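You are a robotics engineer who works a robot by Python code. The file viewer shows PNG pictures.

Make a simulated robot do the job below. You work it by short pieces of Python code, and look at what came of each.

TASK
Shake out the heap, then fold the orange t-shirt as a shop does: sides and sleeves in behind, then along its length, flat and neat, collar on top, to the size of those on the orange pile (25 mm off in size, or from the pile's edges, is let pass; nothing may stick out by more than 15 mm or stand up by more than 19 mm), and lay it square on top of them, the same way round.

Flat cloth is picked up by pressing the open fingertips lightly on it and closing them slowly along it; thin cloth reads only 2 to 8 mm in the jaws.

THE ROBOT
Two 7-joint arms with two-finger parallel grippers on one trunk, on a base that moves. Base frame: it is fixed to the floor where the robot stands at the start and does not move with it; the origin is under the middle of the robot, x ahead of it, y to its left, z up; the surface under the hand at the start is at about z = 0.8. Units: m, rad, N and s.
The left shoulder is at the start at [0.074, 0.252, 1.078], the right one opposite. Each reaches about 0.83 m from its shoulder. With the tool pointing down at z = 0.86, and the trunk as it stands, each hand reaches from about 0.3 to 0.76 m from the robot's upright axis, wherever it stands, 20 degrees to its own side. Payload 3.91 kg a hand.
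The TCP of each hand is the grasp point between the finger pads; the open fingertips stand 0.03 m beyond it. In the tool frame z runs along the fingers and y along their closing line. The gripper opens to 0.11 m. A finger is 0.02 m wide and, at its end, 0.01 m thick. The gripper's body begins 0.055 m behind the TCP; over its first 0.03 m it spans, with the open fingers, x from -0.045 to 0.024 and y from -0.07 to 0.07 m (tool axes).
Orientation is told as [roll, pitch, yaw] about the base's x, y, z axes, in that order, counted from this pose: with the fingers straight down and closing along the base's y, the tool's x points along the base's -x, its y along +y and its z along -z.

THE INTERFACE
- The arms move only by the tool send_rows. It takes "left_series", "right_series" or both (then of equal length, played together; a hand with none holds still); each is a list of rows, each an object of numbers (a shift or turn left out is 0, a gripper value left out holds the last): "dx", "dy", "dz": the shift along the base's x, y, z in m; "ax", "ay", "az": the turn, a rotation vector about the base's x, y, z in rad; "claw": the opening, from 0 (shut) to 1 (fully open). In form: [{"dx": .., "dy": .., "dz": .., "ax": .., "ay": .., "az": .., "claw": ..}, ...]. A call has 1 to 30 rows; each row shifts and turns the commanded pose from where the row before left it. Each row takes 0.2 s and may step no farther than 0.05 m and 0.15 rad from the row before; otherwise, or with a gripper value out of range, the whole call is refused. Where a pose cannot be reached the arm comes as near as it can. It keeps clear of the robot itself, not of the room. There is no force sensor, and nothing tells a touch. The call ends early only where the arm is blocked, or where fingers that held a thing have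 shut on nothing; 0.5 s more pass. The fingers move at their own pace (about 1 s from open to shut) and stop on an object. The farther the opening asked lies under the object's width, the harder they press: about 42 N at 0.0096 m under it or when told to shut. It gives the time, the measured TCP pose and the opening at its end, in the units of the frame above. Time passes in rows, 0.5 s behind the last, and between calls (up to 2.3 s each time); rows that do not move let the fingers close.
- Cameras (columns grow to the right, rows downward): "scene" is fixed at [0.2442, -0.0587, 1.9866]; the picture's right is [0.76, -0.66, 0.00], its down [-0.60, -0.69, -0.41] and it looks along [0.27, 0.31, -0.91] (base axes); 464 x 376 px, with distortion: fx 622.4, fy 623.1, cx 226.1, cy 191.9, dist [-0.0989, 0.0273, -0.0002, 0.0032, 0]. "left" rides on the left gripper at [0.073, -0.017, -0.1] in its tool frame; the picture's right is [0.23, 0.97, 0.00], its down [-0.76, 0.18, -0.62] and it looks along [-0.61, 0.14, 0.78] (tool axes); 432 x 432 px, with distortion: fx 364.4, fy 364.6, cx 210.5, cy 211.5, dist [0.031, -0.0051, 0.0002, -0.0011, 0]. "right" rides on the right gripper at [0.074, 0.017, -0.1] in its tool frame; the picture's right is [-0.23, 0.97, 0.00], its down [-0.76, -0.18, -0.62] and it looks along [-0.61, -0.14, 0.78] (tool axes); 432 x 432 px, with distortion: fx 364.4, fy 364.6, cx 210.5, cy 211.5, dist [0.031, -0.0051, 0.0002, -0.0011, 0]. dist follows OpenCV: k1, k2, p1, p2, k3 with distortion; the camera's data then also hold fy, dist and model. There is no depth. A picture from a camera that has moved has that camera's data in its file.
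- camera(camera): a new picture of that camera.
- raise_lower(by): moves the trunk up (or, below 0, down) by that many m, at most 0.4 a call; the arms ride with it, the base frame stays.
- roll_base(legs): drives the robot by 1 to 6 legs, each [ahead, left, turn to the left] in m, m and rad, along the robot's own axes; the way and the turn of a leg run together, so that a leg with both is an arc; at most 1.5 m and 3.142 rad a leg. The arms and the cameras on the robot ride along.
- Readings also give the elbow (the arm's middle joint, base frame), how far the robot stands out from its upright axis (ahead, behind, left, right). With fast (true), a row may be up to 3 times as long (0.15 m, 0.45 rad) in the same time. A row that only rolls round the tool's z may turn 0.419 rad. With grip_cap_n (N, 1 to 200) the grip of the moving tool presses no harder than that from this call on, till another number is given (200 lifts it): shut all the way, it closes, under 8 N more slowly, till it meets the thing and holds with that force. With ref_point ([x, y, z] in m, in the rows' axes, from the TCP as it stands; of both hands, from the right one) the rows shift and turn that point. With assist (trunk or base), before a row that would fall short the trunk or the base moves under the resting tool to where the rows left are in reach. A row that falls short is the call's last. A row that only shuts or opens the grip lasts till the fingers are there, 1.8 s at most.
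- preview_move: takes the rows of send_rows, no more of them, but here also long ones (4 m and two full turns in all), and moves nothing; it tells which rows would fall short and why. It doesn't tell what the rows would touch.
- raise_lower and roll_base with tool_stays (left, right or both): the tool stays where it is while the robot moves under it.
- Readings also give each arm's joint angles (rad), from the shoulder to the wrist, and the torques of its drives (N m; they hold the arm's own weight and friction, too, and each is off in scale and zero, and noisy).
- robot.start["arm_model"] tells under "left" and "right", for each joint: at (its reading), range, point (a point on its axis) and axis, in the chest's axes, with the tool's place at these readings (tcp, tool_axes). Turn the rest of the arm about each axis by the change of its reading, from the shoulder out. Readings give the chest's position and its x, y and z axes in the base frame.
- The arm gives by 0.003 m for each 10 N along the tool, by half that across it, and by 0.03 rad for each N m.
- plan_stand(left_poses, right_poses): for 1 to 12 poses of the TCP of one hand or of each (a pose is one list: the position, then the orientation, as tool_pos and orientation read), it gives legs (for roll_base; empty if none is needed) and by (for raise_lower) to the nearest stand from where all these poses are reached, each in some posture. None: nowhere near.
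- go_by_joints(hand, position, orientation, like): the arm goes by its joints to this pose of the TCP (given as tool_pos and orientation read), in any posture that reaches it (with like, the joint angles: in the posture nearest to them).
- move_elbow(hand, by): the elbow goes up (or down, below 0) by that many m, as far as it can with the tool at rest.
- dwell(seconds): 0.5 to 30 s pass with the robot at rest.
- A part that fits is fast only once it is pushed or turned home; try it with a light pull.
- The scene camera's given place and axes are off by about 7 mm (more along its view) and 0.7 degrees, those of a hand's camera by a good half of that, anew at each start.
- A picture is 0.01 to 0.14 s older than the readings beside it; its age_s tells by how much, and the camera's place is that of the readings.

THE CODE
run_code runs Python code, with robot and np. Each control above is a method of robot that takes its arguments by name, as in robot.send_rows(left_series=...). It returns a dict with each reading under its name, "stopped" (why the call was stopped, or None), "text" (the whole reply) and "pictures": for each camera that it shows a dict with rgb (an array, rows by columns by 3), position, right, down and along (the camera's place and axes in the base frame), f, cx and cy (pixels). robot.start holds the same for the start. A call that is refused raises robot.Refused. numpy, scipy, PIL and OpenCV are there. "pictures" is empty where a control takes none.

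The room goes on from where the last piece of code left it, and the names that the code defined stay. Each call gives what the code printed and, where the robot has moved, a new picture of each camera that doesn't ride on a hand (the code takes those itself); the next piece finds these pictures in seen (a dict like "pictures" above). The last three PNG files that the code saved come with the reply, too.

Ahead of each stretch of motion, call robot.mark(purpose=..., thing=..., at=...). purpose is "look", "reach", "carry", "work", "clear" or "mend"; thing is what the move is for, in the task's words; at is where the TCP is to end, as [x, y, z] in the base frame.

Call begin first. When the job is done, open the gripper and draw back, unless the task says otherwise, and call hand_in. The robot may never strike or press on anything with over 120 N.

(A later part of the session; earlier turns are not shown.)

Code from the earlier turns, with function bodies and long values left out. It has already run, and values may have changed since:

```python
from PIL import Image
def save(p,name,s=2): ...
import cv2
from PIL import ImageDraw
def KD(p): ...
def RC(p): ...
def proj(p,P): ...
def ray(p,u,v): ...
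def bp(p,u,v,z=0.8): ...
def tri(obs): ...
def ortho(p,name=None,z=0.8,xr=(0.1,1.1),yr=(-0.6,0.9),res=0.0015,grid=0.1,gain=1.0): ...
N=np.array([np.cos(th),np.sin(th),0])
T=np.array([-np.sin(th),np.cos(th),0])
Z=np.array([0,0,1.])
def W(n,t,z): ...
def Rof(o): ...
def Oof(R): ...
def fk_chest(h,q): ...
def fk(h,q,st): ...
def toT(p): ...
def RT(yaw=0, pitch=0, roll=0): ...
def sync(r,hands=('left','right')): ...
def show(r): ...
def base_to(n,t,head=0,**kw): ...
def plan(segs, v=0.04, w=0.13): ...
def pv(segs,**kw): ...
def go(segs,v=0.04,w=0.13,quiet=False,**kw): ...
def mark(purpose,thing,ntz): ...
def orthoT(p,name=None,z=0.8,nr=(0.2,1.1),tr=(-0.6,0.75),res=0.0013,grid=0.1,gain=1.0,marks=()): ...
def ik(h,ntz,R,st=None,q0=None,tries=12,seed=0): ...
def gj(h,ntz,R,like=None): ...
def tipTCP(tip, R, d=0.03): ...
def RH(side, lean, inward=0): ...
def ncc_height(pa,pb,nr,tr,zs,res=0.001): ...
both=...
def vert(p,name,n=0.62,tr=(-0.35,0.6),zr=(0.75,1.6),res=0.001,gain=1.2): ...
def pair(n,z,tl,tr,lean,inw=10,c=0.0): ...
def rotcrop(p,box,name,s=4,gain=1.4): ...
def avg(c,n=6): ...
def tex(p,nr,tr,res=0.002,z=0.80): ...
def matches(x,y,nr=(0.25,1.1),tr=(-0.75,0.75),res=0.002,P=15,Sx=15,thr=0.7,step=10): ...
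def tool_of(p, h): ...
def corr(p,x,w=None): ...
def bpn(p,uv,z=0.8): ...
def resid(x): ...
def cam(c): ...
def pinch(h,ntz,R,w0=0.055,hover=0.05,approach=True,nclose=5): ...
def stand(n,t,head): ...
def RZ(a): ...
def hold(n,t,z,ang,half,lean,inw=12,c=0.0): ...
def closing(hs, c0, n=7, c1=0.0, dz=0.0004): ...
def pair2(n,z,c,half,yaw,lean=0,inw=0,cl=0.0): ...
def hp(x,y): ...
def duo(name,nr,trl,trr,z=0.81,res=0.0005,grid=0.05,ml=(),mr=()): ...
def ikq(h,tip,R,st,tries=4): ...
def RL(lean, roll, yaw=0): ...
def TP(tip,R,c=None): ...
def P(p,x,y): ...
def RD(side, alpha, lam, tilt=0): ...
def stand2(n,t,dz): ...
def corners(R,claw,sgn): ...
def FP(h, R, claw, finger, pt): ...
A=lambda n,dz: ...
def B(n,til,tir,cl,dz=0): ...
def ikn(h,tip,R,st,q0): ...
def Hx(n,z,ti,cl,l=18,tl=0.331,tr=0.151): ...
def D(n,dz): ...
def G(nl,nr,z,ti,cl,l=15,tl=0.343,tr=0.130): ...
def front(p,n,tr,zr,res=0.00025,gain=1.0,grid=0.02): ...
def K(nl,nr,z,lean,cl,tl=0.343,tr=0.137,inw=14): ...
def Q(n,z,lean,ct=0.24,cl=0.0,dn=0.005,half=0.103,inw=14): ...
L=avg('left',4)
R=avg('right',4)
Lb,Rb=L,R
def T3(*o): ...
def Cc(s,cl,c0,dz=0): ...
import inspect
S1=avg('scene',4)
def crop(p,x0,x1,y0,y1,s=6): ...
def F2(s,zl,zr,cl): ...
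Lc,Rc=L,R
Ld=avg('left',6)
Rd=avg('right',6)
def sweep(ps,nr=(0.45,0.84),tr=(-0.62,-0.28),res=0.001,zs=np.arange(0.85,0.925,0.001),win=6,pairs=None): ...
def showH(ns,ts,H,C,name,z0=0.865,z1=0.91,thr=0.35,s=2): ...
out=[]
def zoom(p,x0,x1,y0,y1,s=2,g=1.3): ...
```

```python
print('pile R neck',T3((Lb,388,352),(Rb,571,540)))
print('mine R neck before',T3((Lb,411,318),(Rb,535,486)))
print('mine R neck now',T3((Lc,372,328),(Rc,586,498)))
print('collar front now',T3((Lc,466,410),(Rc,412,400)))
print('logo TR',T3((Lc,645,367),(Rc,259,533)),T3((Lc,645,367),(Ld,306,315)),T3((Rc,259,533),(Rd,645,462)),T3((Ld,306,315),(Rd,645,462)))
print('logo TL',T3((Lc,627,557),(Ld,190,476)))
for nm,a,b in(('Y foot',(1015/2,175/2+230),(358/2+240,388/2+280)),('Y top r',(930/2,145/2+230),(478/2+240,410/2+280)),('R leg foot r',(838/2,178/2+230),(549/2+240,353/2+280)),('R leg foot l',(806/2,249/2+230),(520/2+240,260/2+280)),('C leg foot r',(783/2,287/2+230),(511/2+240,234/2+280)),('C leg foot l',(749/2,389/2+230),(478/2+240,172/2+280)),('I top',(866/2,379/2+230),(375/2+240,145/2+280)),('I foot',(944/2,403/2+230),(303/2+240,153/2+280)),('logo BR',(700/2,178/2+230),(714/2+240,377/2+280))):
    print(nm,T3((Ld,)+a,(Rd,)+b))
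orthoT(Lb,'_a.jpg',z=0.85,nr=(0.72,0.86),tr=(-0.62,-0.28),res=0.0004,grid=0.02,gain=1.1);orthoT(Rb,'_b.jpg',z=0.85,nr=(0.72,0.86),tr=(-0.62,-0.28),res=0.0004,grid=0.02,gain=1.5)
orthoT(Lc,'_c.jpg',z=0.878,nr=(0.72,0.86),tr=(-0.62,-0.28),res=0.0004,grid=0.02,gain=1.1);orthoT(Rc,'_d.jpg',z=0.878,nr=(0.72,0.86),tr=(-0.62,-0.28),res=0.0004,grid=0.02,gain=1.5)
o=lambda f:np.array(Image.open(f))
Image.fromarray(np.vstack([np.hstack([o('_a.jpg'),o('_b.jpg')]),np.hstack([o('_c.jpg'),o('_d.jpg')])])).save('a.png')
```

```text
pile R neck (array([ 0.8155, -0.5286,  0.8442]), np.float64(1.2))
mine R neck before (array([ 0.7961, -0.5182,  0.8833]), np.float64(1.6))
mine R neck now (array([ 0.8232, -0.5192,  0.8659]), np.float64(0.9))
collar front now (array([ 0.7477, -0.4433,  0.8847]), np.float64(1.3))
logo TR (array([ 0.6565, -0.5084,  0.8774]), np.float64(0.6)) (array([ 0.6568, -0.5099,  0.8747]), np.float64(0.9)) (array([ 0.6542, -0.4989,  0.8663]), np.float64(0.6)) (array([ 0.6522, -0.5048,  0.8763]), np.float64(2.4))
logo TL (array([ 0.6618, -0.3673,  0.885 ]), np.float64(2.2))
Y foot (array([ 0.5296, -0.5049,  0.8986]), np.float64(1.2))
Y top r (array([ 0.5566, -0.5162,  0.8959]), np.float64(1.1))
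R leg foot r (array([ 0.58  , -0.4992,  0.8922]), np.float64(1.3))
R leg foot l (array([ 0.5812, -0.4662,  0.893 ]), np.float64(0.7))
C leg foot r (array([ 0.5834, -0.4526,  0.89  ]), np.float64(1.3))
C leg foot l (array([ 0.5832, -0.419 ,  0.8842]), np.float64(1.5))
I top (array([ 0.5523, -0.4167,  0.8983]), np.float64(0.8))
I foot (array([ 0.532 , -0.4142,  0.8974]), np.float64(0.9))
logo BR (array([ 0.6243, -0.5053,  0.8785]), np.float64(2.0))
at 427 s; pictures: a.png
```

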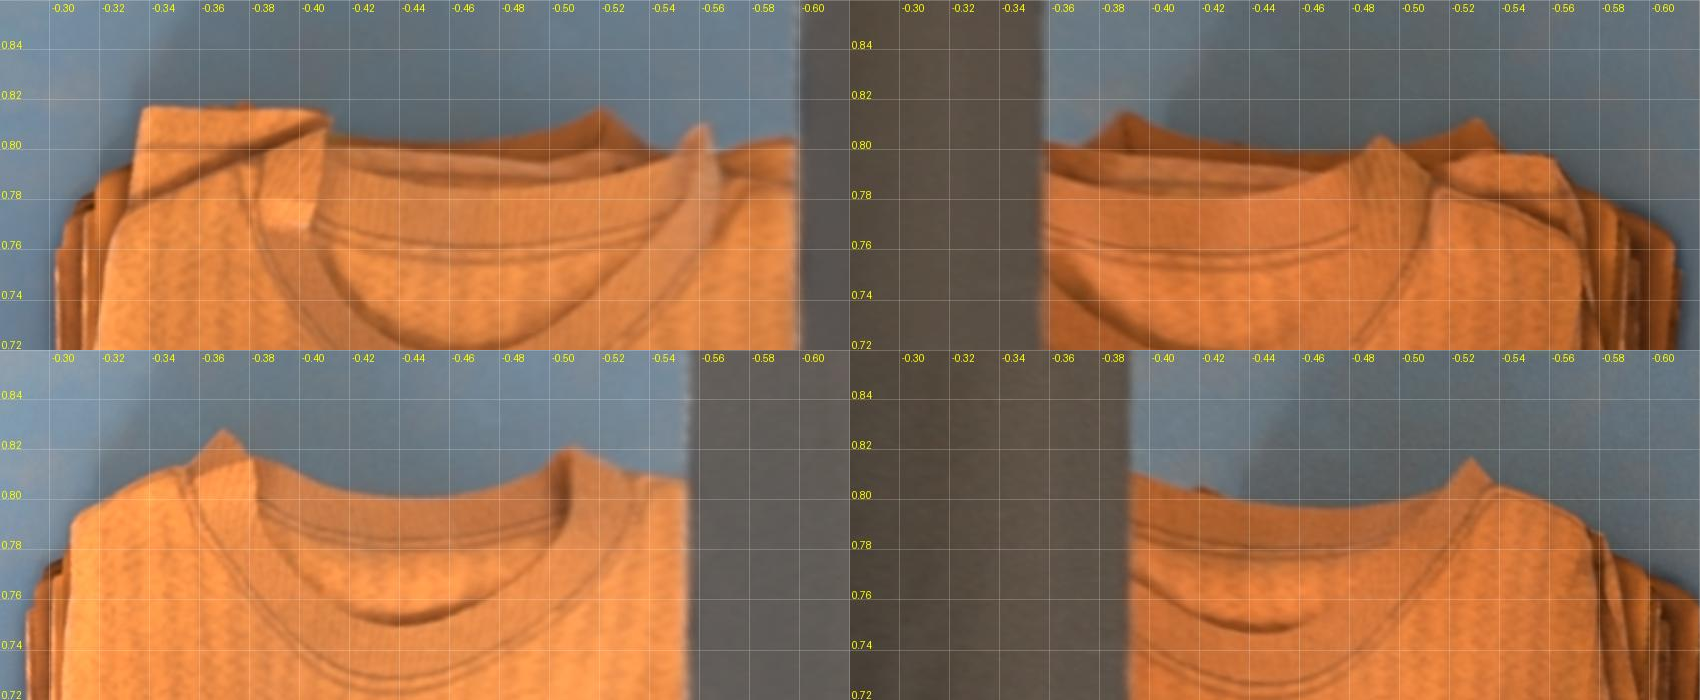

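```python
pics=[(k,v) for k,v in globals().items() if isinstance(v,dict) and 'rgb' in v and 'position' in v]
good=[]
for k,v in pics:
    X=W(0.55,-0.80,0.8); d=X-np.array(v['position'])
    if d@np.array(v['along'])>0:
        uv=proj(v,X)
        if 0<uv[0]<432 and 0<uv[1]<432: good.append(k)
print([k for k,v in pics]); print(good)
ims=[np.clip(np.asarray(globals()[k]['rgb'],float)[::-1,::-1]*1.3,0,255).astype(np.uint8) for k in (['R1c']+good)[:4]]
ims=[i for i in ims if i.shape[0]==432]
Image.fromarray(np.hstack(ims)).save('a.png')
```

```text
['v', 'p', 'S0', 'L0', 'R0', 'R', 'S', 'R1', 'S1', 'R2', 'R3', 'R4', 'L1', 'S2', 'L2', 'L3', 'L4', 'L5', 'L', 'R5', 'L6', 'S3', 'S3c', 'R5c', 'R1c', 'R0c', 'R2c', 'S1c', 'S4', 'R6', 'L7', 'R7', 'S5', 'La', 'Ra', 'Rr_', 'Ll_', 'Sp', 'p_', 'Lb', 'Rb', 'R0_', 'Lc', 'Rc', 'Ld', 'Rd']
['R2', 'L2', 'L3', 'L4', 'L5', 'L', 'R2c', 'Lb', 'Lc', 'Ld']
at 427 s; pictures: a.png
```

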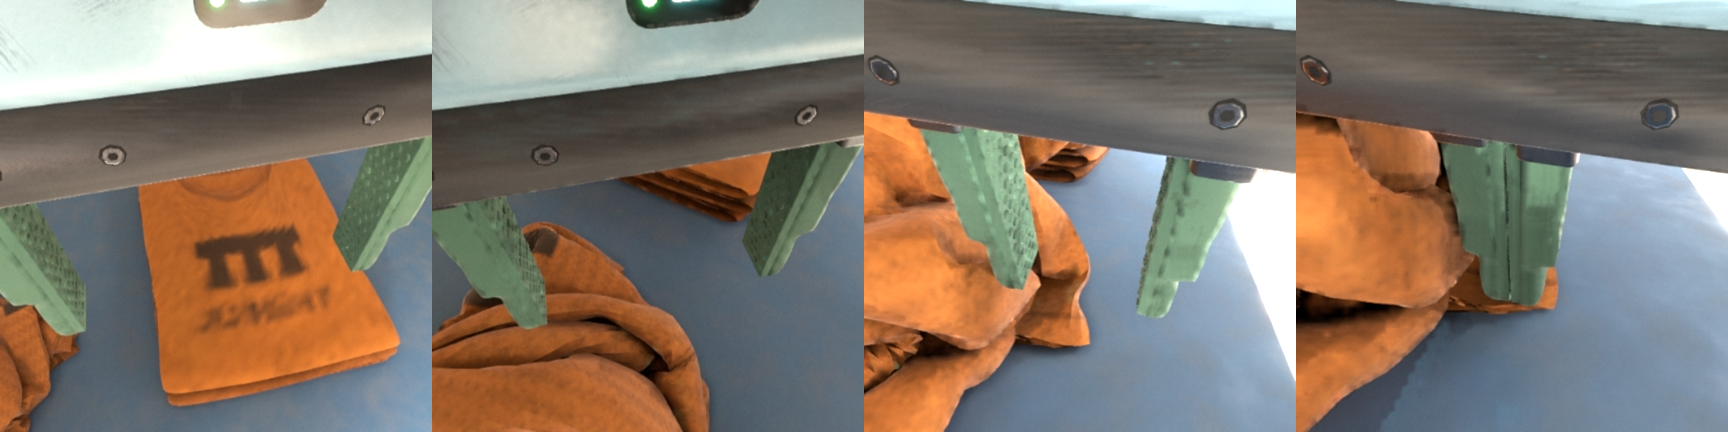

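```python
def RS(side,inw,fw=0):
    # fingers lean inward by inw from the vertical, closing line in that upright plane; fw yaws the fingers forward
    s=-1 if side=='left' else 1
    return RT(-s*fw,0,s*inw)
def FS(h,R,claw,pt):
    # lower finger's pad tip edge (middle) at pt
    sg=1 if R[2,1]<0 else -1
    m=toT(R@np.array([0,sg*claw*0.055,0.03]))
    return (tuple(np.array(pt)-m),R,claw)
for h in('left','right'):
    Rm=RS(h,55,10); print(h,toT(Rm[:,2]).round(2),toT(Rm[:,0]).round(2),toT(Rm[:,1]).round(2))
for inw,fw in((55,0),(55,15),(60,10),(65,15)):
    A,B=RS('left',inw,fw),RS('right',inw,fw)
    print(inw,fw)
    pv([dict(left=FS('left',A,0.35,(0.50,-0.265,0.92)),right=FS('right',B,0.35,(0.505,-0.625,0.92))),
        dict(left=FS('left',A,0.35,(0.505,-0.325,0.865)),right=FS('right',B,0.35,(0.51,-0.555,0.865))),
        dict(left=FS('left',A,0.0,(0.48,-0.32,0.91)),right=FS('right',B,0.0,(0.485,-0.575,0.91)))])
print([j['range'] for j in robot.start['arm_model']['right']['joints']] if 'joints' in robot.start['arm_model']['right'] else robot.start['arm_model']['right'])
```

```text
left [ 0.14 -0.81 -0.57] [-0.98 -0.17  0.  ] [-0.1   0.56 -0.82]
right [ 0.14  0.81 -0.57] [-0.98  0.17  0.  ] [0.1  0.56 0.82]
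55 0
19 rows: every row is in reach
55 15
21 rows: every row is in reach
60 10
20 rows: every row is in reach
65 15
21 rows: every row is in reach
{'at': [2.42077, 0.0939, -1.3809, 1.8017, 1.91951, -1.71007, 1.75615], 'range': [[-1.15192, 2.96706], [-0.40143, 2.56563], [-2.56563, 2.56563], [0.03491, 2.51327], [-2.86234, 2.86234], [-2.00713, 2.00713], [-3.00197, 3.00197]], 'point': [[0.02, -0.182, 0.0], [0.02, -0.252, 0.0], [0.0856, -0.2614, 0.0747], [0.2363, -0.2539, 0.2547], [0.2324, -0.1542, 0.2796], [0.1844, 0.0491, 0.2832], [0.213, 0.0488, 0.2362]], 'axis': [[0.0, -1.0, 0.0], [0.7512, 0.0, -0.6601], [0.6572, -0.0937, 0.7479], [-0.7494, -0.188, 0.6349], [-0.2294, 0.9732, 0.0174], [0.8398, 0.1888, 0.5089], [0.5191, -0.0051, -0.8547]], 'slides': [False, False, False, False, False, False, False], 'tcp': [0.2831, 0.0481, 0.1208], 'tool_axes': [[-0.8547, -0.0046, -0.5191], [-0.0013, 1.0, -0.0067], [0.5191, -0.0051, -0.8547]]}
at 427 s; pictures: scene
```

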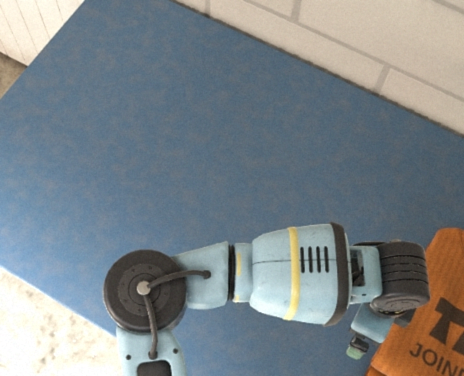

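```python
A,B=RS('left',58,0),RS('right',58,0)
mark('mend','orange t-shirt, fold corners',(0.505,-0.25,0.95))
segs=[dict(left=FS('left',A,0.4,(0.50,-0.262,0.915)),right=FS('right',B,0.4,(0.505,-0.628,0.925)))]
t=pv(segs)
if 'short' not in t:
    r=go(segs); both('h.png'); Le,Re=L,R
    print(toT(L['position']),toT(R['position']))
```

```text
14 rows: every row is in reach
left ntz [ 0.5001 -0.248   0.9501] err [0.1 0.2 0.5] rpy [-58.   -0.2  -0. ] w 0.0444 q [ 1.44  1.04 -1.59  1.7   2.42 -0.81  0.08] elb [0.26 0.08 1.15]
right ntz [ 0.5041 -0.6428  0.9594] err [-0.9 -1.  -0.2] rpy [58.1  0.2  0.2] w 0.0438 q [ 1.43  1.04 -1.54  1.7   2.4  -0.84  0.12] elb [ 0.26 -0.97  1.15]
t 430.6 base [ 0.048 -0.443] 0.1 chest [ 0.062 -0.445  1.233] stopped None
[ 0.43239973 -0.1800618   1.01174108] [ 0.42860387 -0.72288892  1.03010174]
at 431 s; pictures: scene, h.png
```

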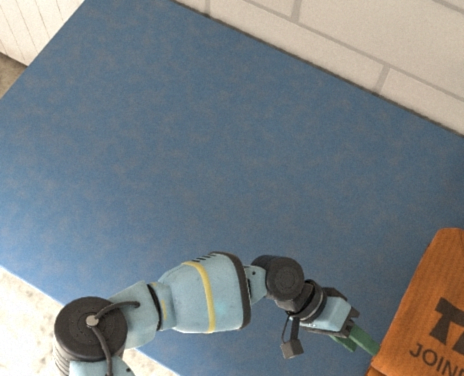

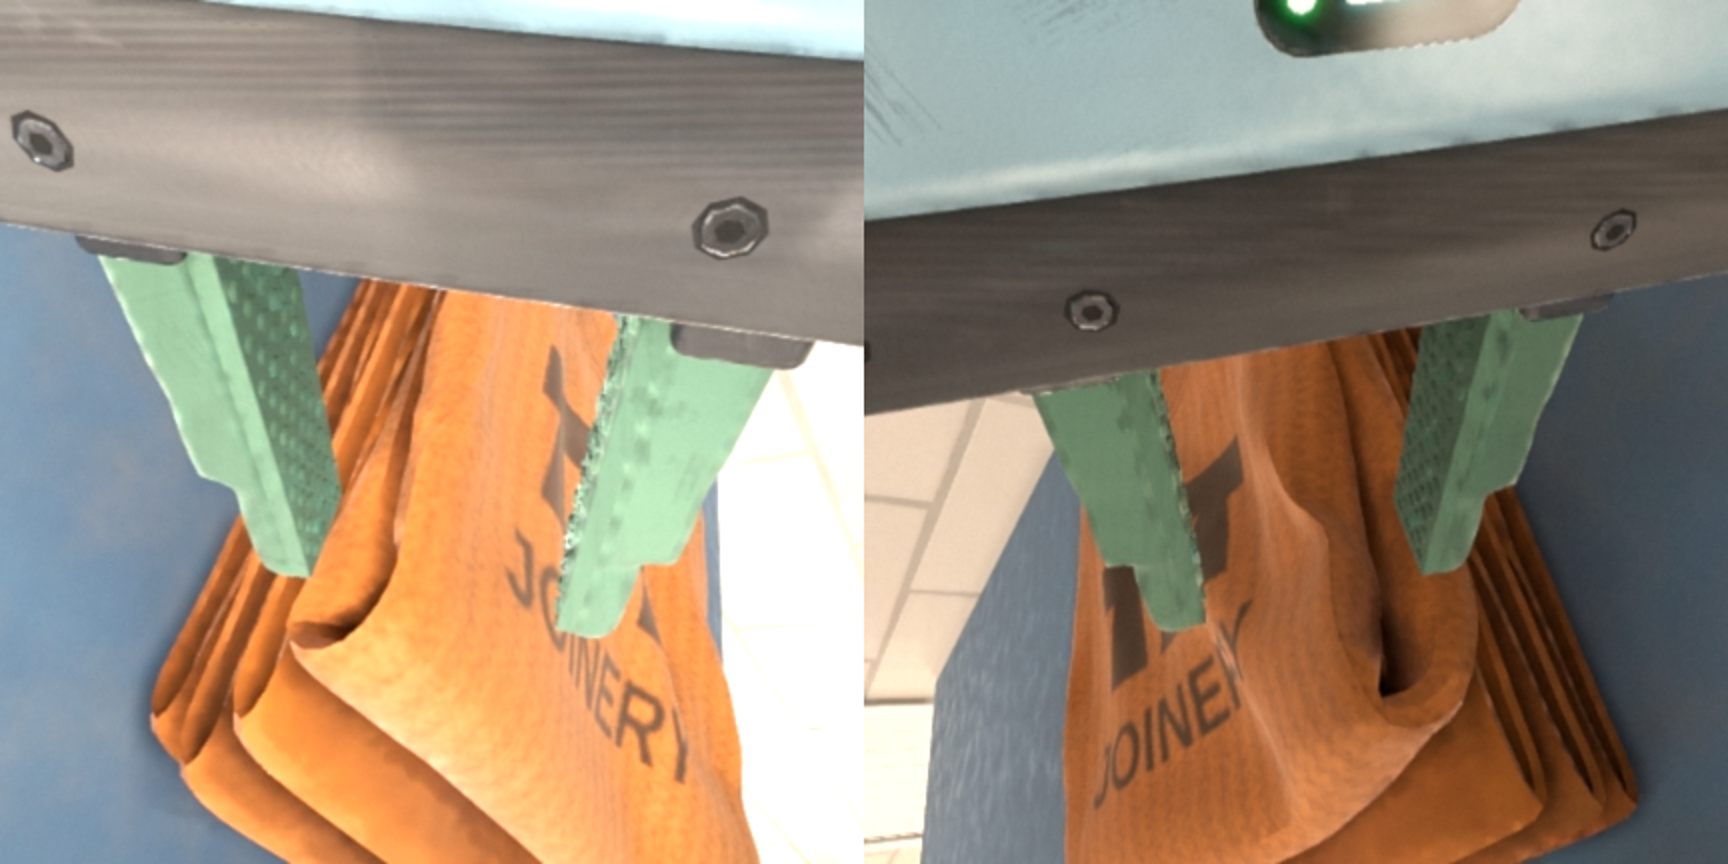

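```python
Le=avg('left',5); Re=avg('right',5)
def virt(p,target,f=1400,w=1200,h=800,g=1.0):
    o=np.array(p['position']); a=W(*target)-o; a/=np.linalg.norm(a); rgt=np.cross(a,[0,0,1]); rgt/=np.linalg.norm(rgt); dn=np.cross(a,rgt)
    X,Y=np.meshgrid(np.arange(w)-w/2,np.arange(h)-h/2)
    P=o+0.2*(a+X[...,None]/f*rgt+Y[...,None]/f*dn)
    uv=proj(p,P).astype(np.float32)
    im=np.clip(cv2.remap(np.asarray(p['rgb'],np.float32),uv[...,0],uv[...,1],cv2.INTER_CUBIC)*g,0,255).astype(np.uint8)
    return im,uv
va,uva=virt(Le,(0.53,-0.36,0.875),g=1.05); vb,uvb=virt(Re,(0.53,-0.53,0.875),g=1.45)
Image.fromarray(va).save('a.png'); Image.fromarray(vb).save('b.png')
print('L corner',T3((Le,291,628),(Ld,512,686)))
print('L top edge kink',T3((Le,398,545),(Ld,350,632)))
print('R loop inner apex top',T3((Re,517,694),(Rd,362,623)))
print('R top edge bump',T3((Re,519,650),(Rd,415,602)))
print('R top edge kink',T3((Re,510,560),(Rd,500,597)))
```

```text
L corner (array([ 0.4954, -0.2949,  0.8816]), np.float64(7.8))
L top edge kink (array([ 0.5572, -0.3231,  0.8661]), np.float64(18.2))
R loop inner apex top (array([ 0.4902, -0.579 ,  0.8995]), np.float64(1.3))
R top edge bump (array([ 0.5145, -0.558 ,  0.8731]), np.float64(0.4))
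R top edge kink (array([ 0.5552, -0.5527,  0.8561]), np.float64(3.0))
at 431 s; pictures: a.png, b.png
```

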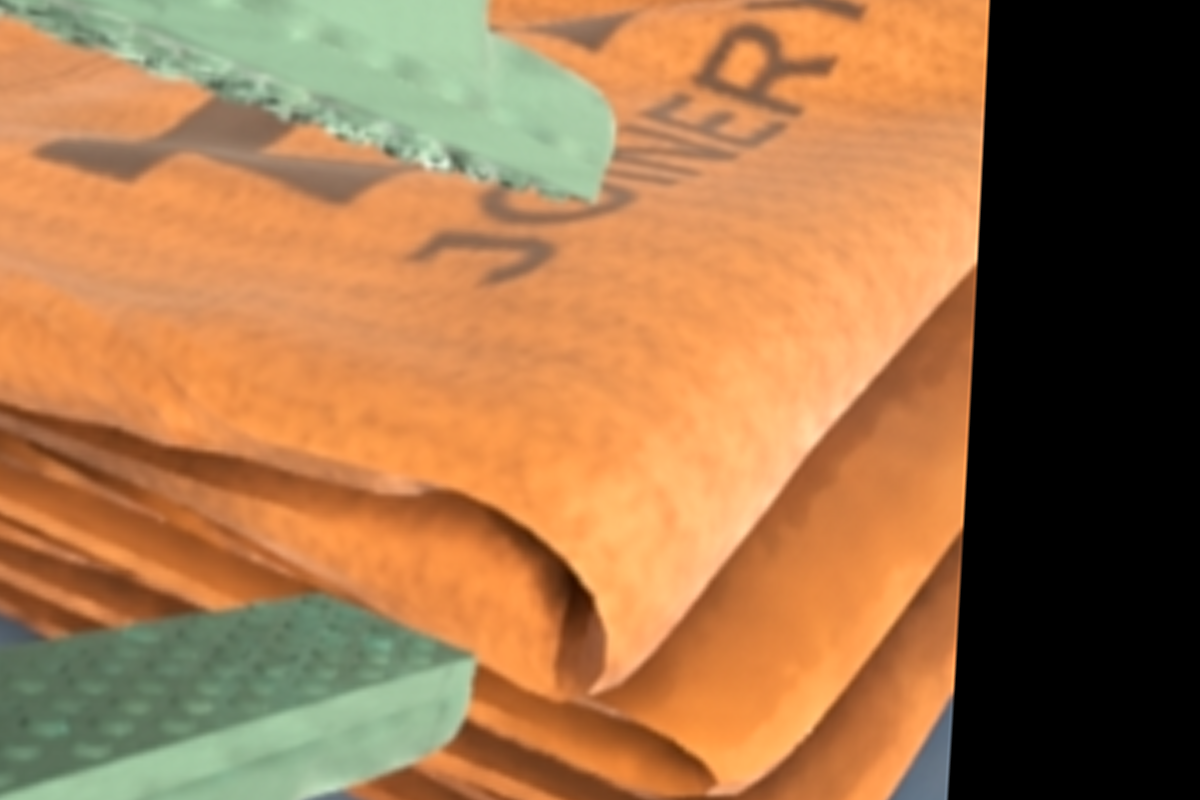

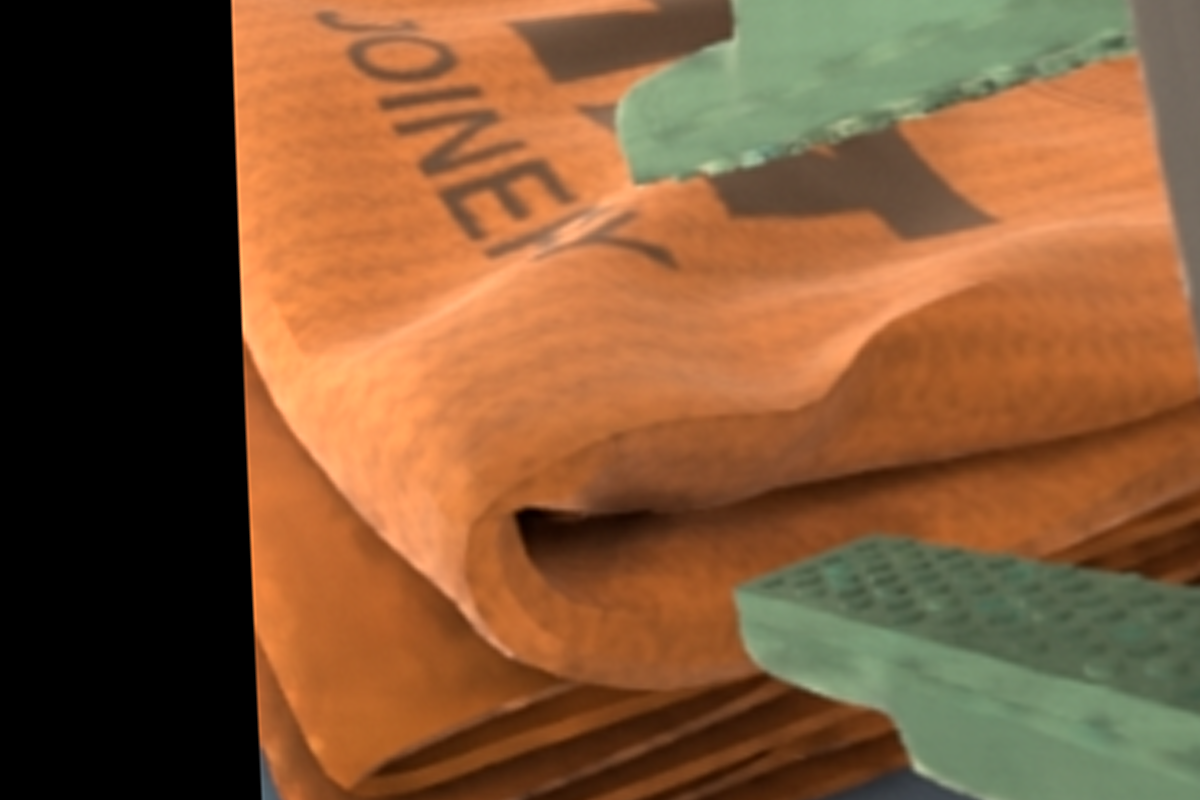

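```python
A,B=RS('left',68,0),RS('right',68,0)
segs=[dict(left=FS('left',A,0.4,(0.511,-0.283,0.869)),right=FS('right',B,0.4,(0.508,-0.608,0.865)),n=3)]
t=pv(segs)
if 'short' not in t:
    r=go(segs); Lf=avg('left',5); Rf=avg('right',5)
    print(toT(Lf['position']),toT(Rf['position']))
    vc,uvc=virt(Lf,(0.53,-0.34,0.875),g=1.05,f=1200); vd,uvd=virt(Rf,(0.53,-0.55,0.875),g=1.45,f=1200)
    Image.fromarray(vc).save('a.png'); Image.fromarray(vd).save('b.png')
```

```text
3 rows: every row is in reach
left ntz [ 0.5118 -0.2635  0.901 ] err [ 0.8 -0.1  0.4] rpy [-68.   0.  -0.] w 0.0444 q [ 1.18  0.91 -1.4   1.48  2.57 -0.89 -0.18] elb [0.26 0.05 1.09]
right ntz [ 0.5081 -0.6275  0.8964] err [ 0.1  0.  -0.2] rpy [67.9  0.  -0.1] w 0.0438 q [ 1.15  0.91 -1.38  1.49  2.55 -0.88 -0.18] elb [ 0.26 -0.94  1.09]
t 432.4 base [ 0.048 -0.443] 0.1 chest [ 0.061 -0.445  1.234] stopped None
[ 0.44410063 -0.18562129  0.94998052] [ 0.43168242 -0.71834777  0.95229148]
at 432 s; pictures: scene, a.png, b.png
```

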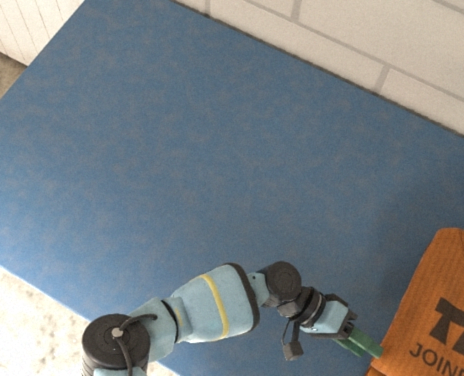

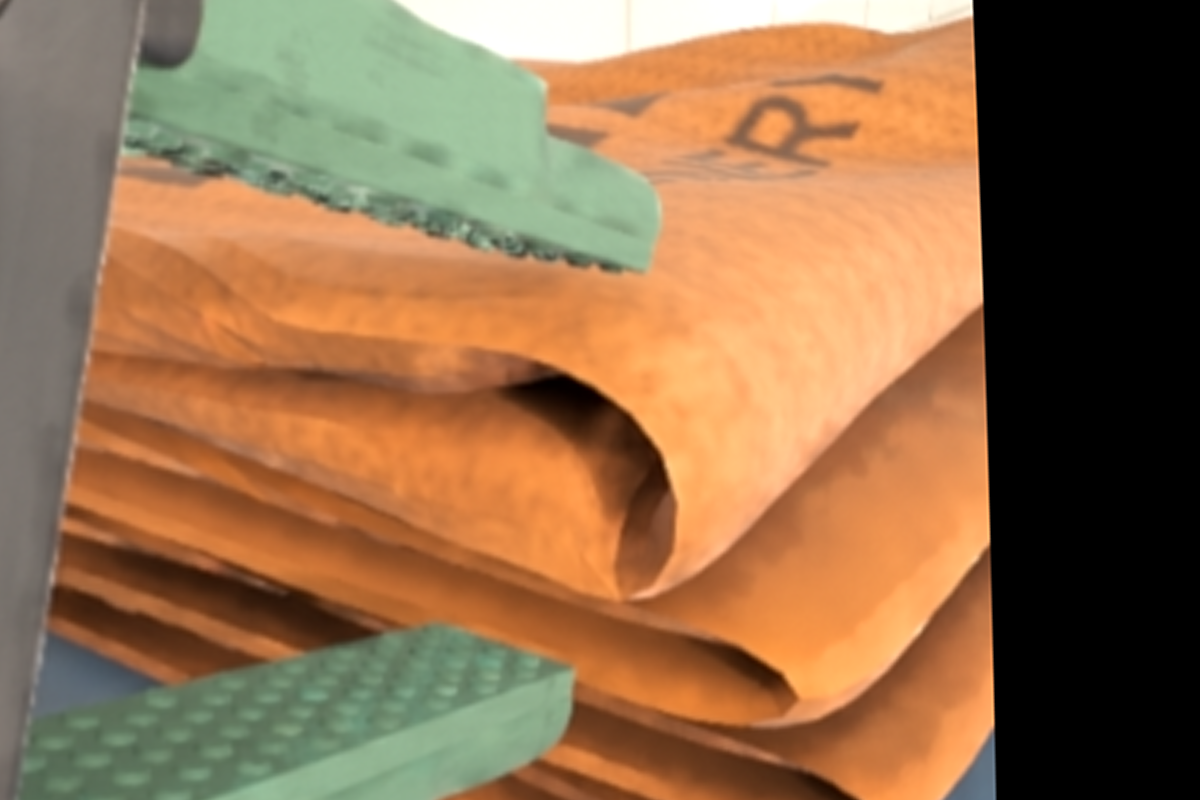

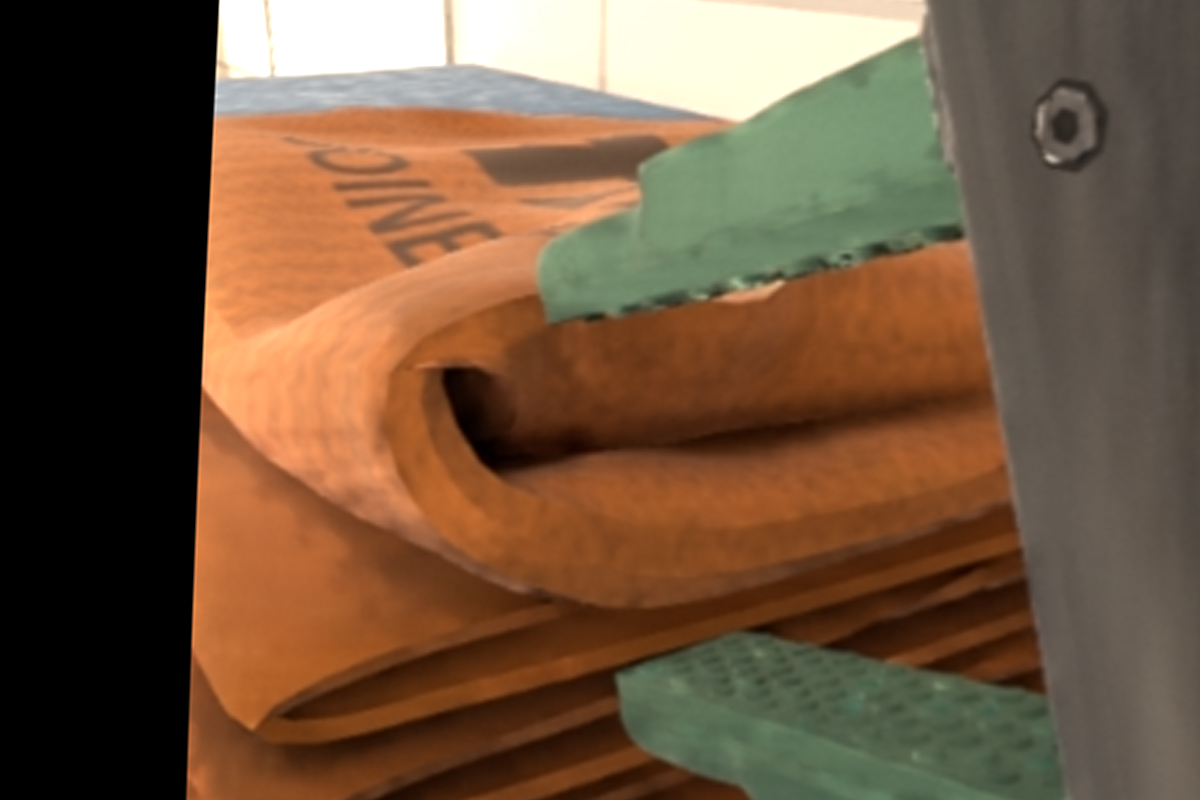

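```python
def V3(*o):
    X,e=tri([(p,)+tuple(float(a) for a in uv[y,x]) for p,uv,x,y in o]); return toT(X).round(4),np.round(np.abs(np.array(e)).max(),1)
for nm,a,b in(('apex top',(517,512),(443,368)),('crest',(640,432),(520,297)),('pile corner',(352,792),(256,730)),('loop bottom',(545,580),(500,475)),('outer apex',(467,570),(385,430)),('bottom edge',(660,688),(635,606)),('contact',(800,487),(740,433))):
    print('R',nm,V3((Re,uvb)+a,(Rf,uvd)+b))
for nm,a,b in(('corner',(590,694),(625,598)),('pile corner',(715,790),(795,700)),('top edge',(440,490),(520,358)),('bulge',(400,493),(440,392)),('apex',(605,640),(676,510)),('inner apex',(562,630),(622,520))):
    print('L',nm,V3((Le,uva)+a,(Lf,uvc)+b))
def side(p,t,nr,zr,res=0.00015,g=1.0):
    zs=np.arange(zr[1],zr[0],-res); ns=np.arange(nr[0],nr[1],res); A_,B_=np.meshgrid(zs,ns,indexing='ij')
    uv=proj(p,B_[...,None]*N+t*T+A_[...,None]*Z).astype(np.float32)
    im=np.clip(cv2.remap(np.asarray(p['rgb'],np.float32),uv[...,0],uv[...,1],cv2.INTER_CUBIC)*g,0,255).astype(np.uint8)
    I=Image.fromarray(im); d=ImageDraw.Draw(I,'RGBA')
    for x in np.arange(np.ceil(zr[0]/.01)*.01,zr[1],.01):
        r_=(zr[1]-x)/res; d.line([(0,r_),(I.width,r_)],fill=(0,0,255,60)); d.text((2,r_-11),'%.2f'%x,fill=(0,0,255,255))
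    for y in np.arange(np.ceil(nr[0]/.01)*.01,nr[1],.01):
        c_=(y-nr[0])/res; d.line([(c_,0),(c_,I.height)],fill=(0,0,255,60)); d.text((c_+2,2),'%.2f'%y,fill=(0,0,255,255))
    return np.array(I)
Image.fromarray(np.vstack([np.hstack([side(p,-0.57,(0.46,0.58),(0.845,0.915),g=1.5) for p in(Re,Rf)]),np.hstack([side(p,-0.312,(0.46,0.58),(0.845,0.915)) for p in(Le,Lf)])])).save('a.png')
```

```text
R apex top (array([ 0.4911, -0.576 ,  0.8965]), np.float64(2.0))
R crest (array([ 0.5074, -0.5759,  0.9047]), np.float64(10.9))
R pile corner (array([ 0.4611, -0.5732,  0.8469]), np.float64(1.9))
R loop bottom (array([ 0.4985, -0.5731,  0.8774]), np.float64(2.1))
R outer apex (array([ 0.4819, -0.5774,  0.8898]), np.float64(2.4))
R bottom edge (array([ 0.513 , -0.5867,  0.8581]), np.float64(3.0))
R contact (array([ 0.553 , -0.5625,  0.8684]), np.float64(2.1))
L corner (array([ 0.5039, -0.3044,  0.8656]), np.float64(5.5))
L pile corner (array([ 0.4818, -0.3039,  0.858 ]), np.float64(1.4))
L top edge (array([ 0.5221, -0.3027,  0.8964]), np.float64(3.0))
L bulge (array([ 0.537 , -0.3091,  0.8862]), np.float64(2.2))
L apex (array([ 0.4973, -0.3005,  0.8821]), np.float64(0.9))
L inner apex (array([ 0.5067, -0.3048,  0.8762]), np.float64(1.2))
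at 432 s; pictures: a.png
```

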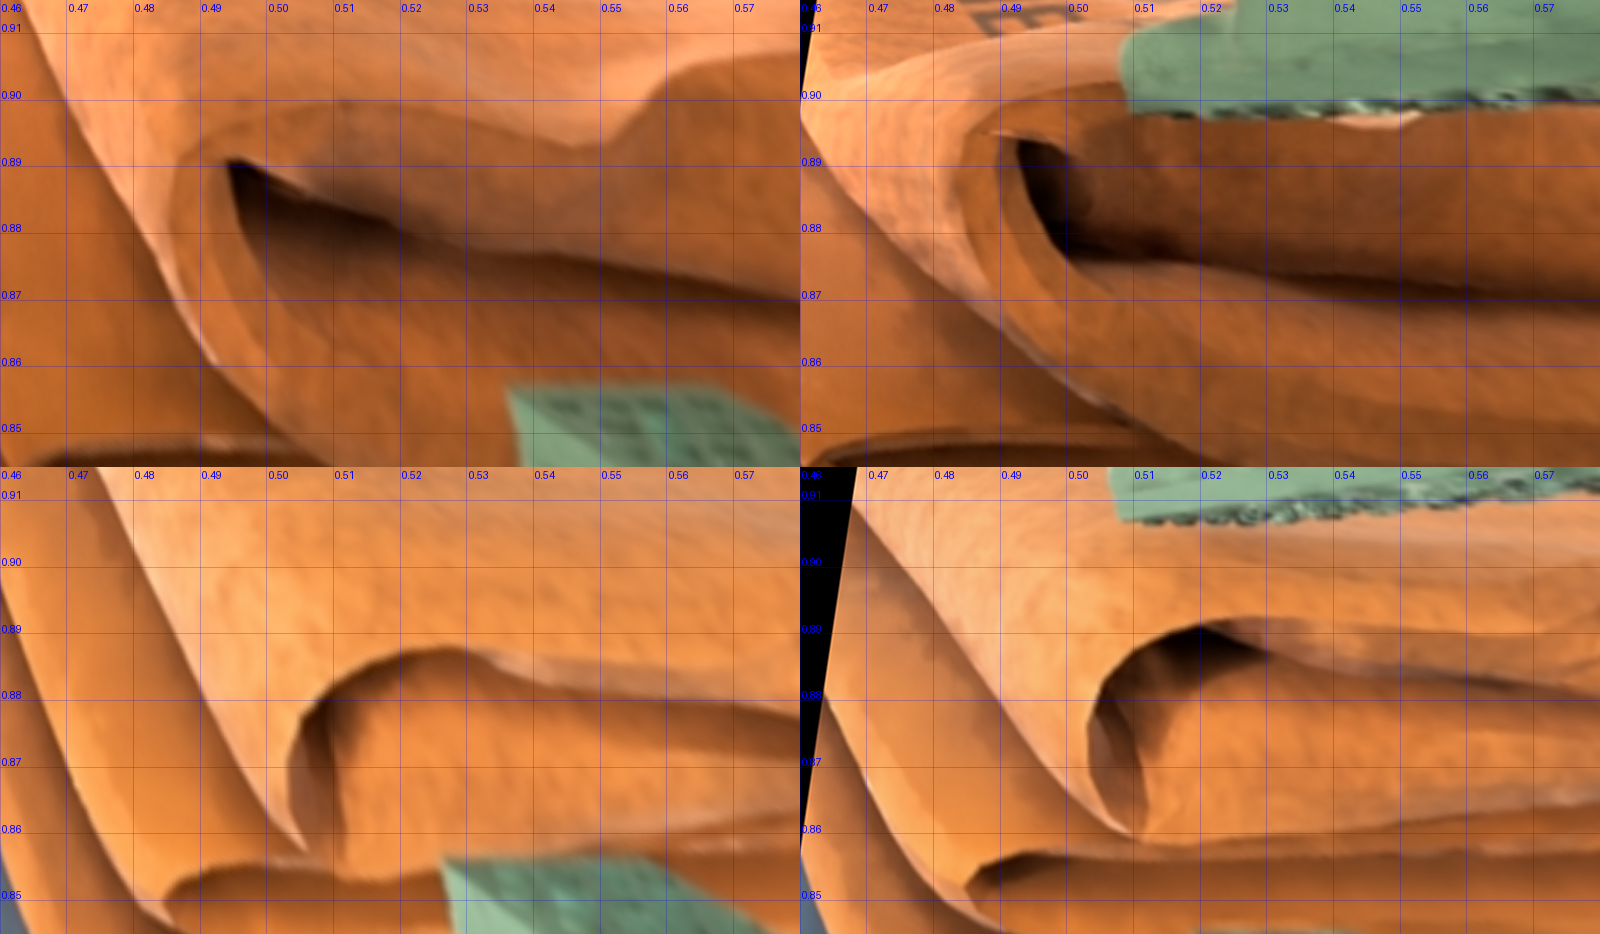

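```python
pL=np.array([0.523,-0.325,0.878]); pR=np.array([0.510,-0.558,0.871])
segs=[dict(left=FS('left',A,0.4,(0.522,-0.297,0.882)),right=FS('right',B,0.42,(0.510,-0.593,0.876)),n=2),
      dict(left=FS('left',A,0.4,pL),right=FS('right',B,0.42,pR),n=3)]
t=pv(segs)
def vv(name='a.png',tl=(0.53,-0.35,0.88),tr=(0.53,-0.54,0.88),f=900):
    global Lv,Rv,uvl,uvr
    Lv=avg('left',3); Rv=avg('right',3)
    a,uvl=virt(Lv,tl,f=f,w=860,h=700,g=1.05); b,uvr=virt(Rv,tr,f=f,w=860,h=700,g=1.45)
    Image.fromarray(np.hstack([a,b])).save(name)
if 'short' not in t:
    r=go(segs); vv()
```

```text
5 rows: every row is in reach
left ntz [ 0.5234 -0.3057  0.9099] err [ 0.4 -0.3  0.3] rpy [-67.9   0.1  -0.1] w 0.0444 q [ 1.18  0.83 -1.35  1.49  2.46 -0.84 -0.06] elb [0.28 0.03 1.08]
right ntz [ 0.5102 -0.5775  0.9035] err [ 0.2 -0.4 -0.2] rpy [67.9 -0.1 -0.1] w 0.0469 q [ 1.14  0.84 -1.34  1.54  2.44 -0.8  -0.05] elb [ 0.27 -0.92  1.08]
t 433.8 base [ 0.048 -0.443] 0.1 chest [ 0.062 -0.445  1.233] stopped None
at 434 s; pictures: scene, a.png
```

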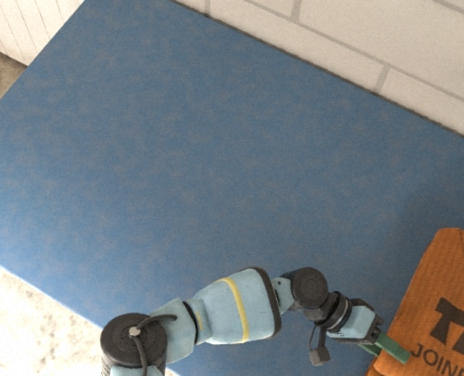

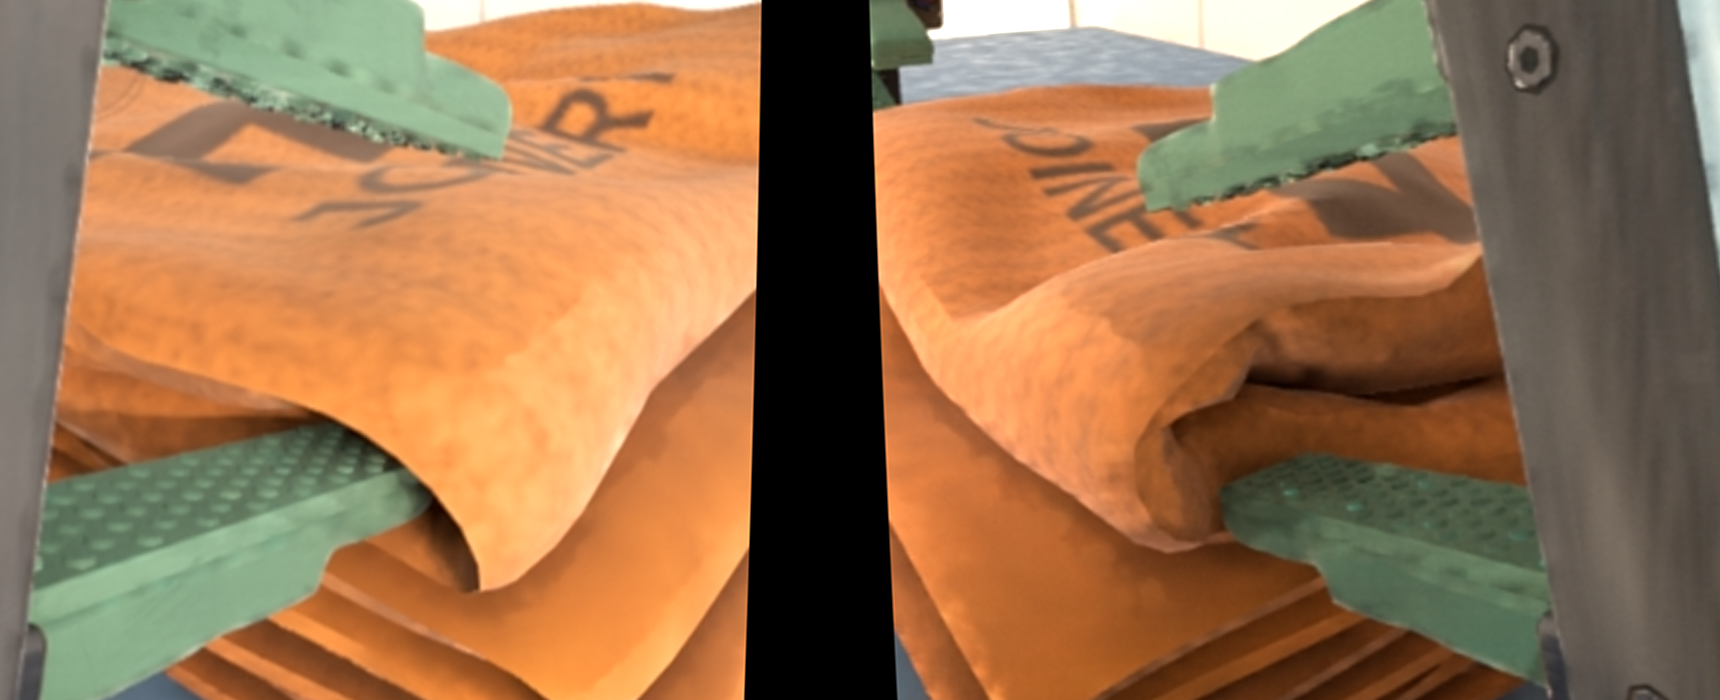

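```python
Lg,Rg=avg('left',5),avg('right',5)
a,uva2=virt(Lg,(0.53,-0.33,0.88),f=1300,g=1.1); b,uvb2=virt(Rg,(0.52,-0.55,0.88),f=1300,g=1.6)
Image.fromarray(a).save('a.png'); Image.fromarray(b).save('b.png')
S2=avg('scene',4)
Image.fromarray(np.hstack([crop(p,354,464,276,376,7) for p in(S1,S2)])).save('c.png')
```

```text
at 434 s; pictures: a.png, b.png, c.png
```

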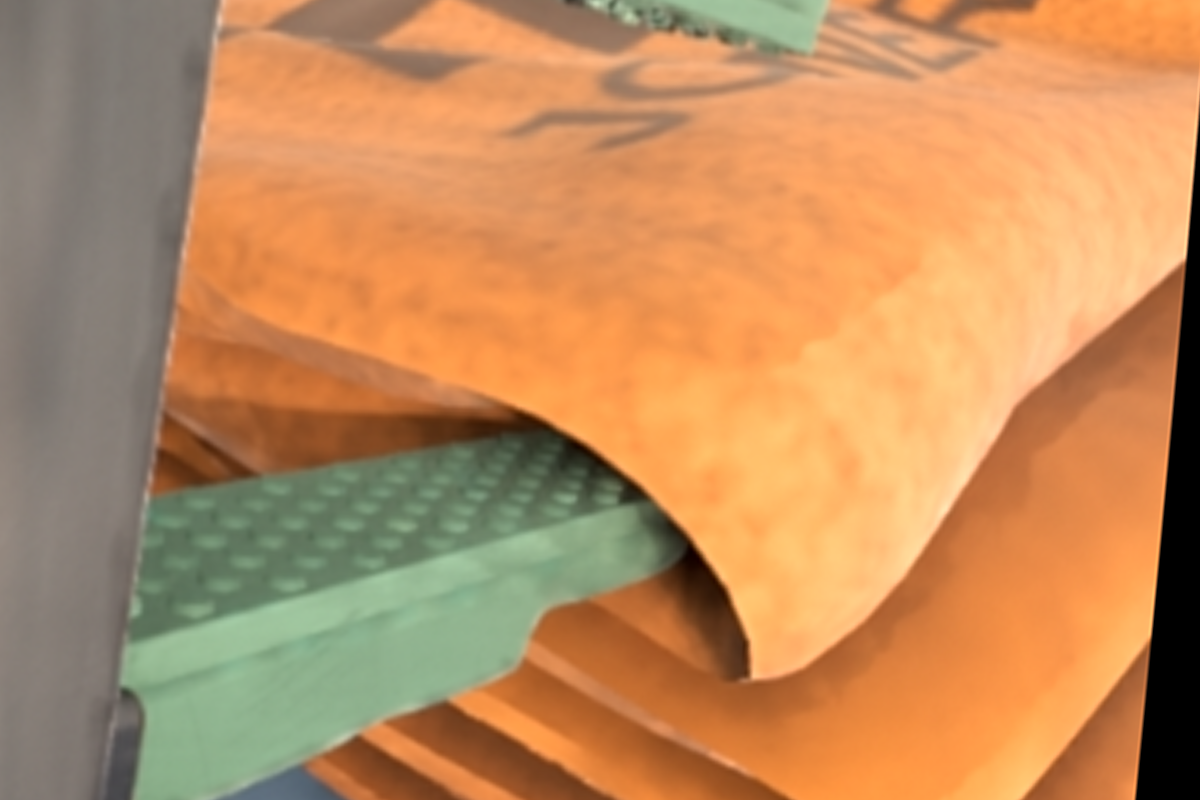

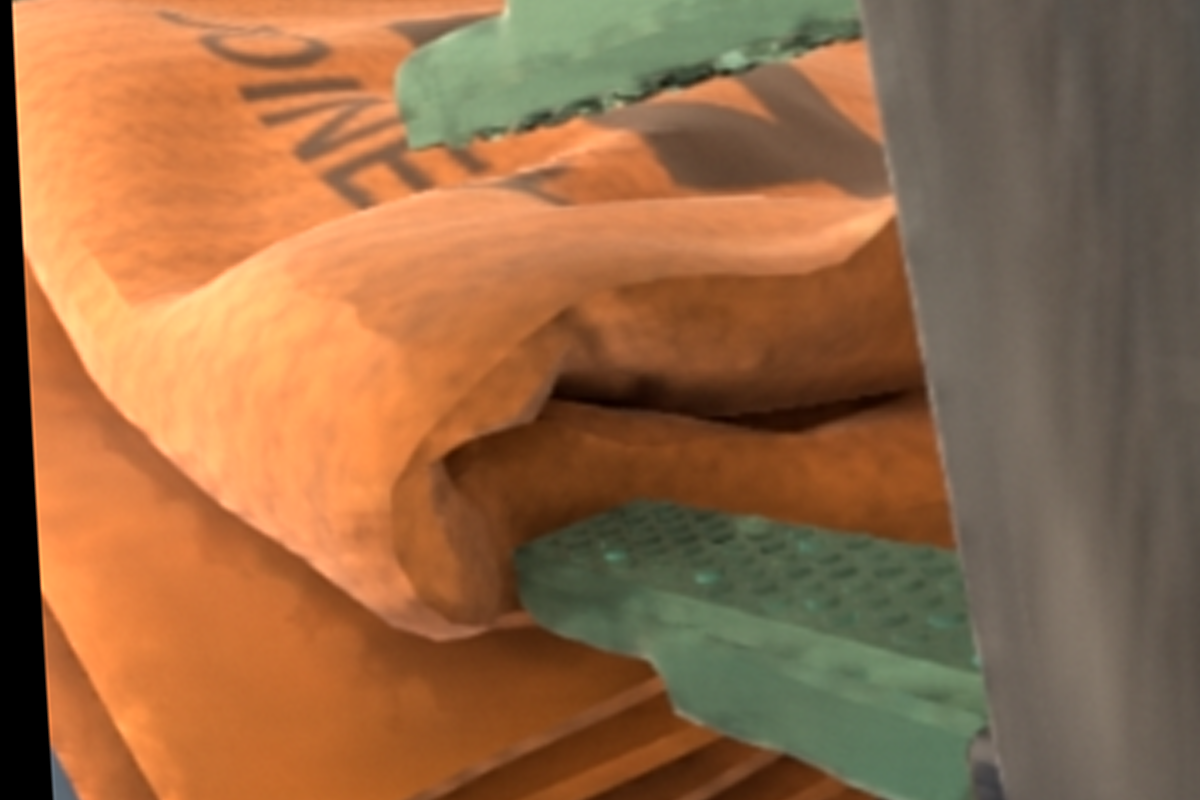

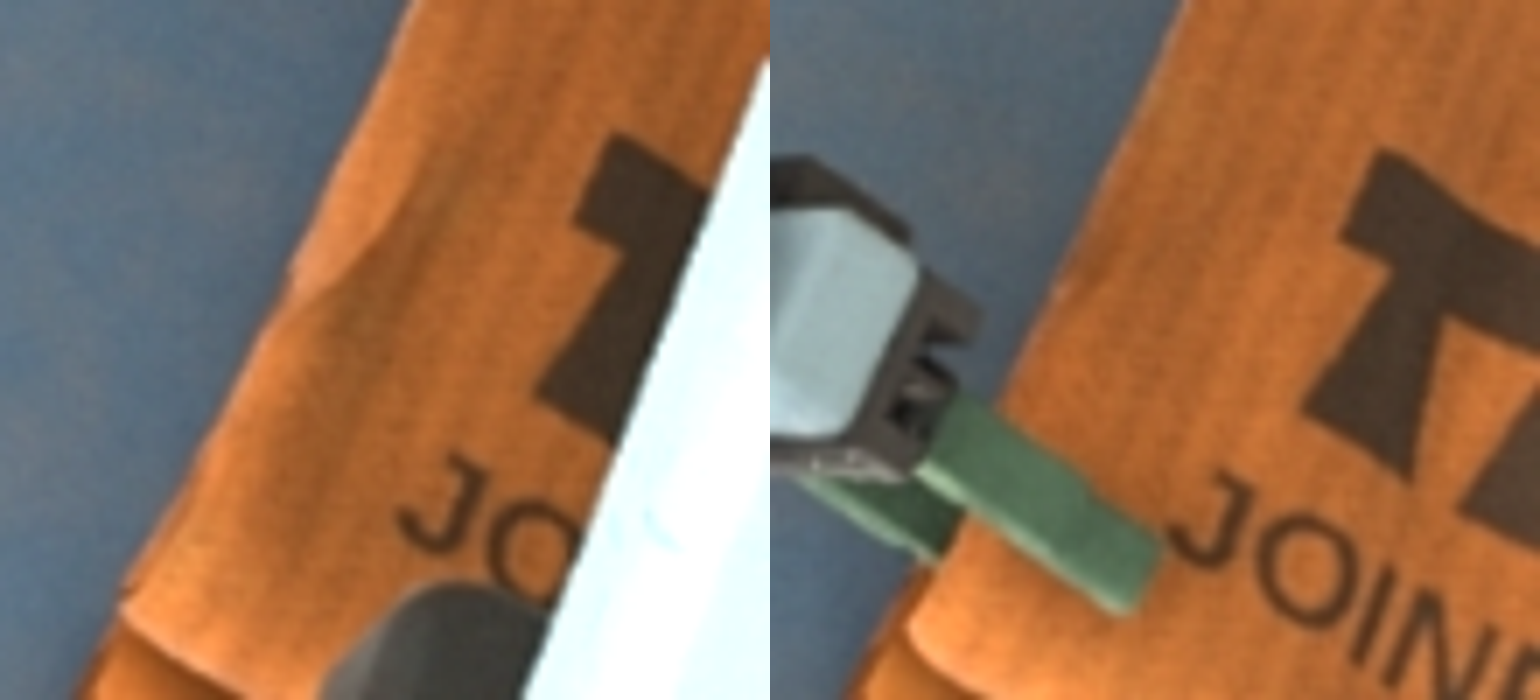

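```python
segs=[dict(right=FS('right',B,0.48,(0.511,-0.569,0.868)),n=1),dict(right=FS('right',B,0.56,(0.514,-0.572,0.860)),n=2)]
t=pv(segs)
if 'short' not in t:
    r=go(segs); Rh=avg('right',5)
    b,uvb3=virt(Rh,(0.52,-0.55,0.88),f=1300,g=1.6); Image.fromarray(b).save('b.png')
```

```text
3 rows: every row is in reach
left ntz [ 0.5232 -0.3056  0.9099] err [ 0.2 -0.2  0.3] rpy [-68.    0.1  -0.1] w 0.0444 q [ 1.18  0.83 -1.35  1.49  2.46 -0.84 -0.06] elb [0.28 0.03 1.08]
right ntz [ 0.5136 -0.5887  0.9   ] err [-0.4 -0.4  0.2] rpy [67.9 -0.1 -0.1] w 0.0618 q [ 1.13  0.84 -1.32  1.51  2.44 -0.83 -0.07] elb [ 0.27 -0.93  1.08]
t 434.8 base [ 0.048 -0.443] 0.1 chest [ 0.062 -0.445  1.233] stopped None
at 435 s; pictures: scene, b.png
```

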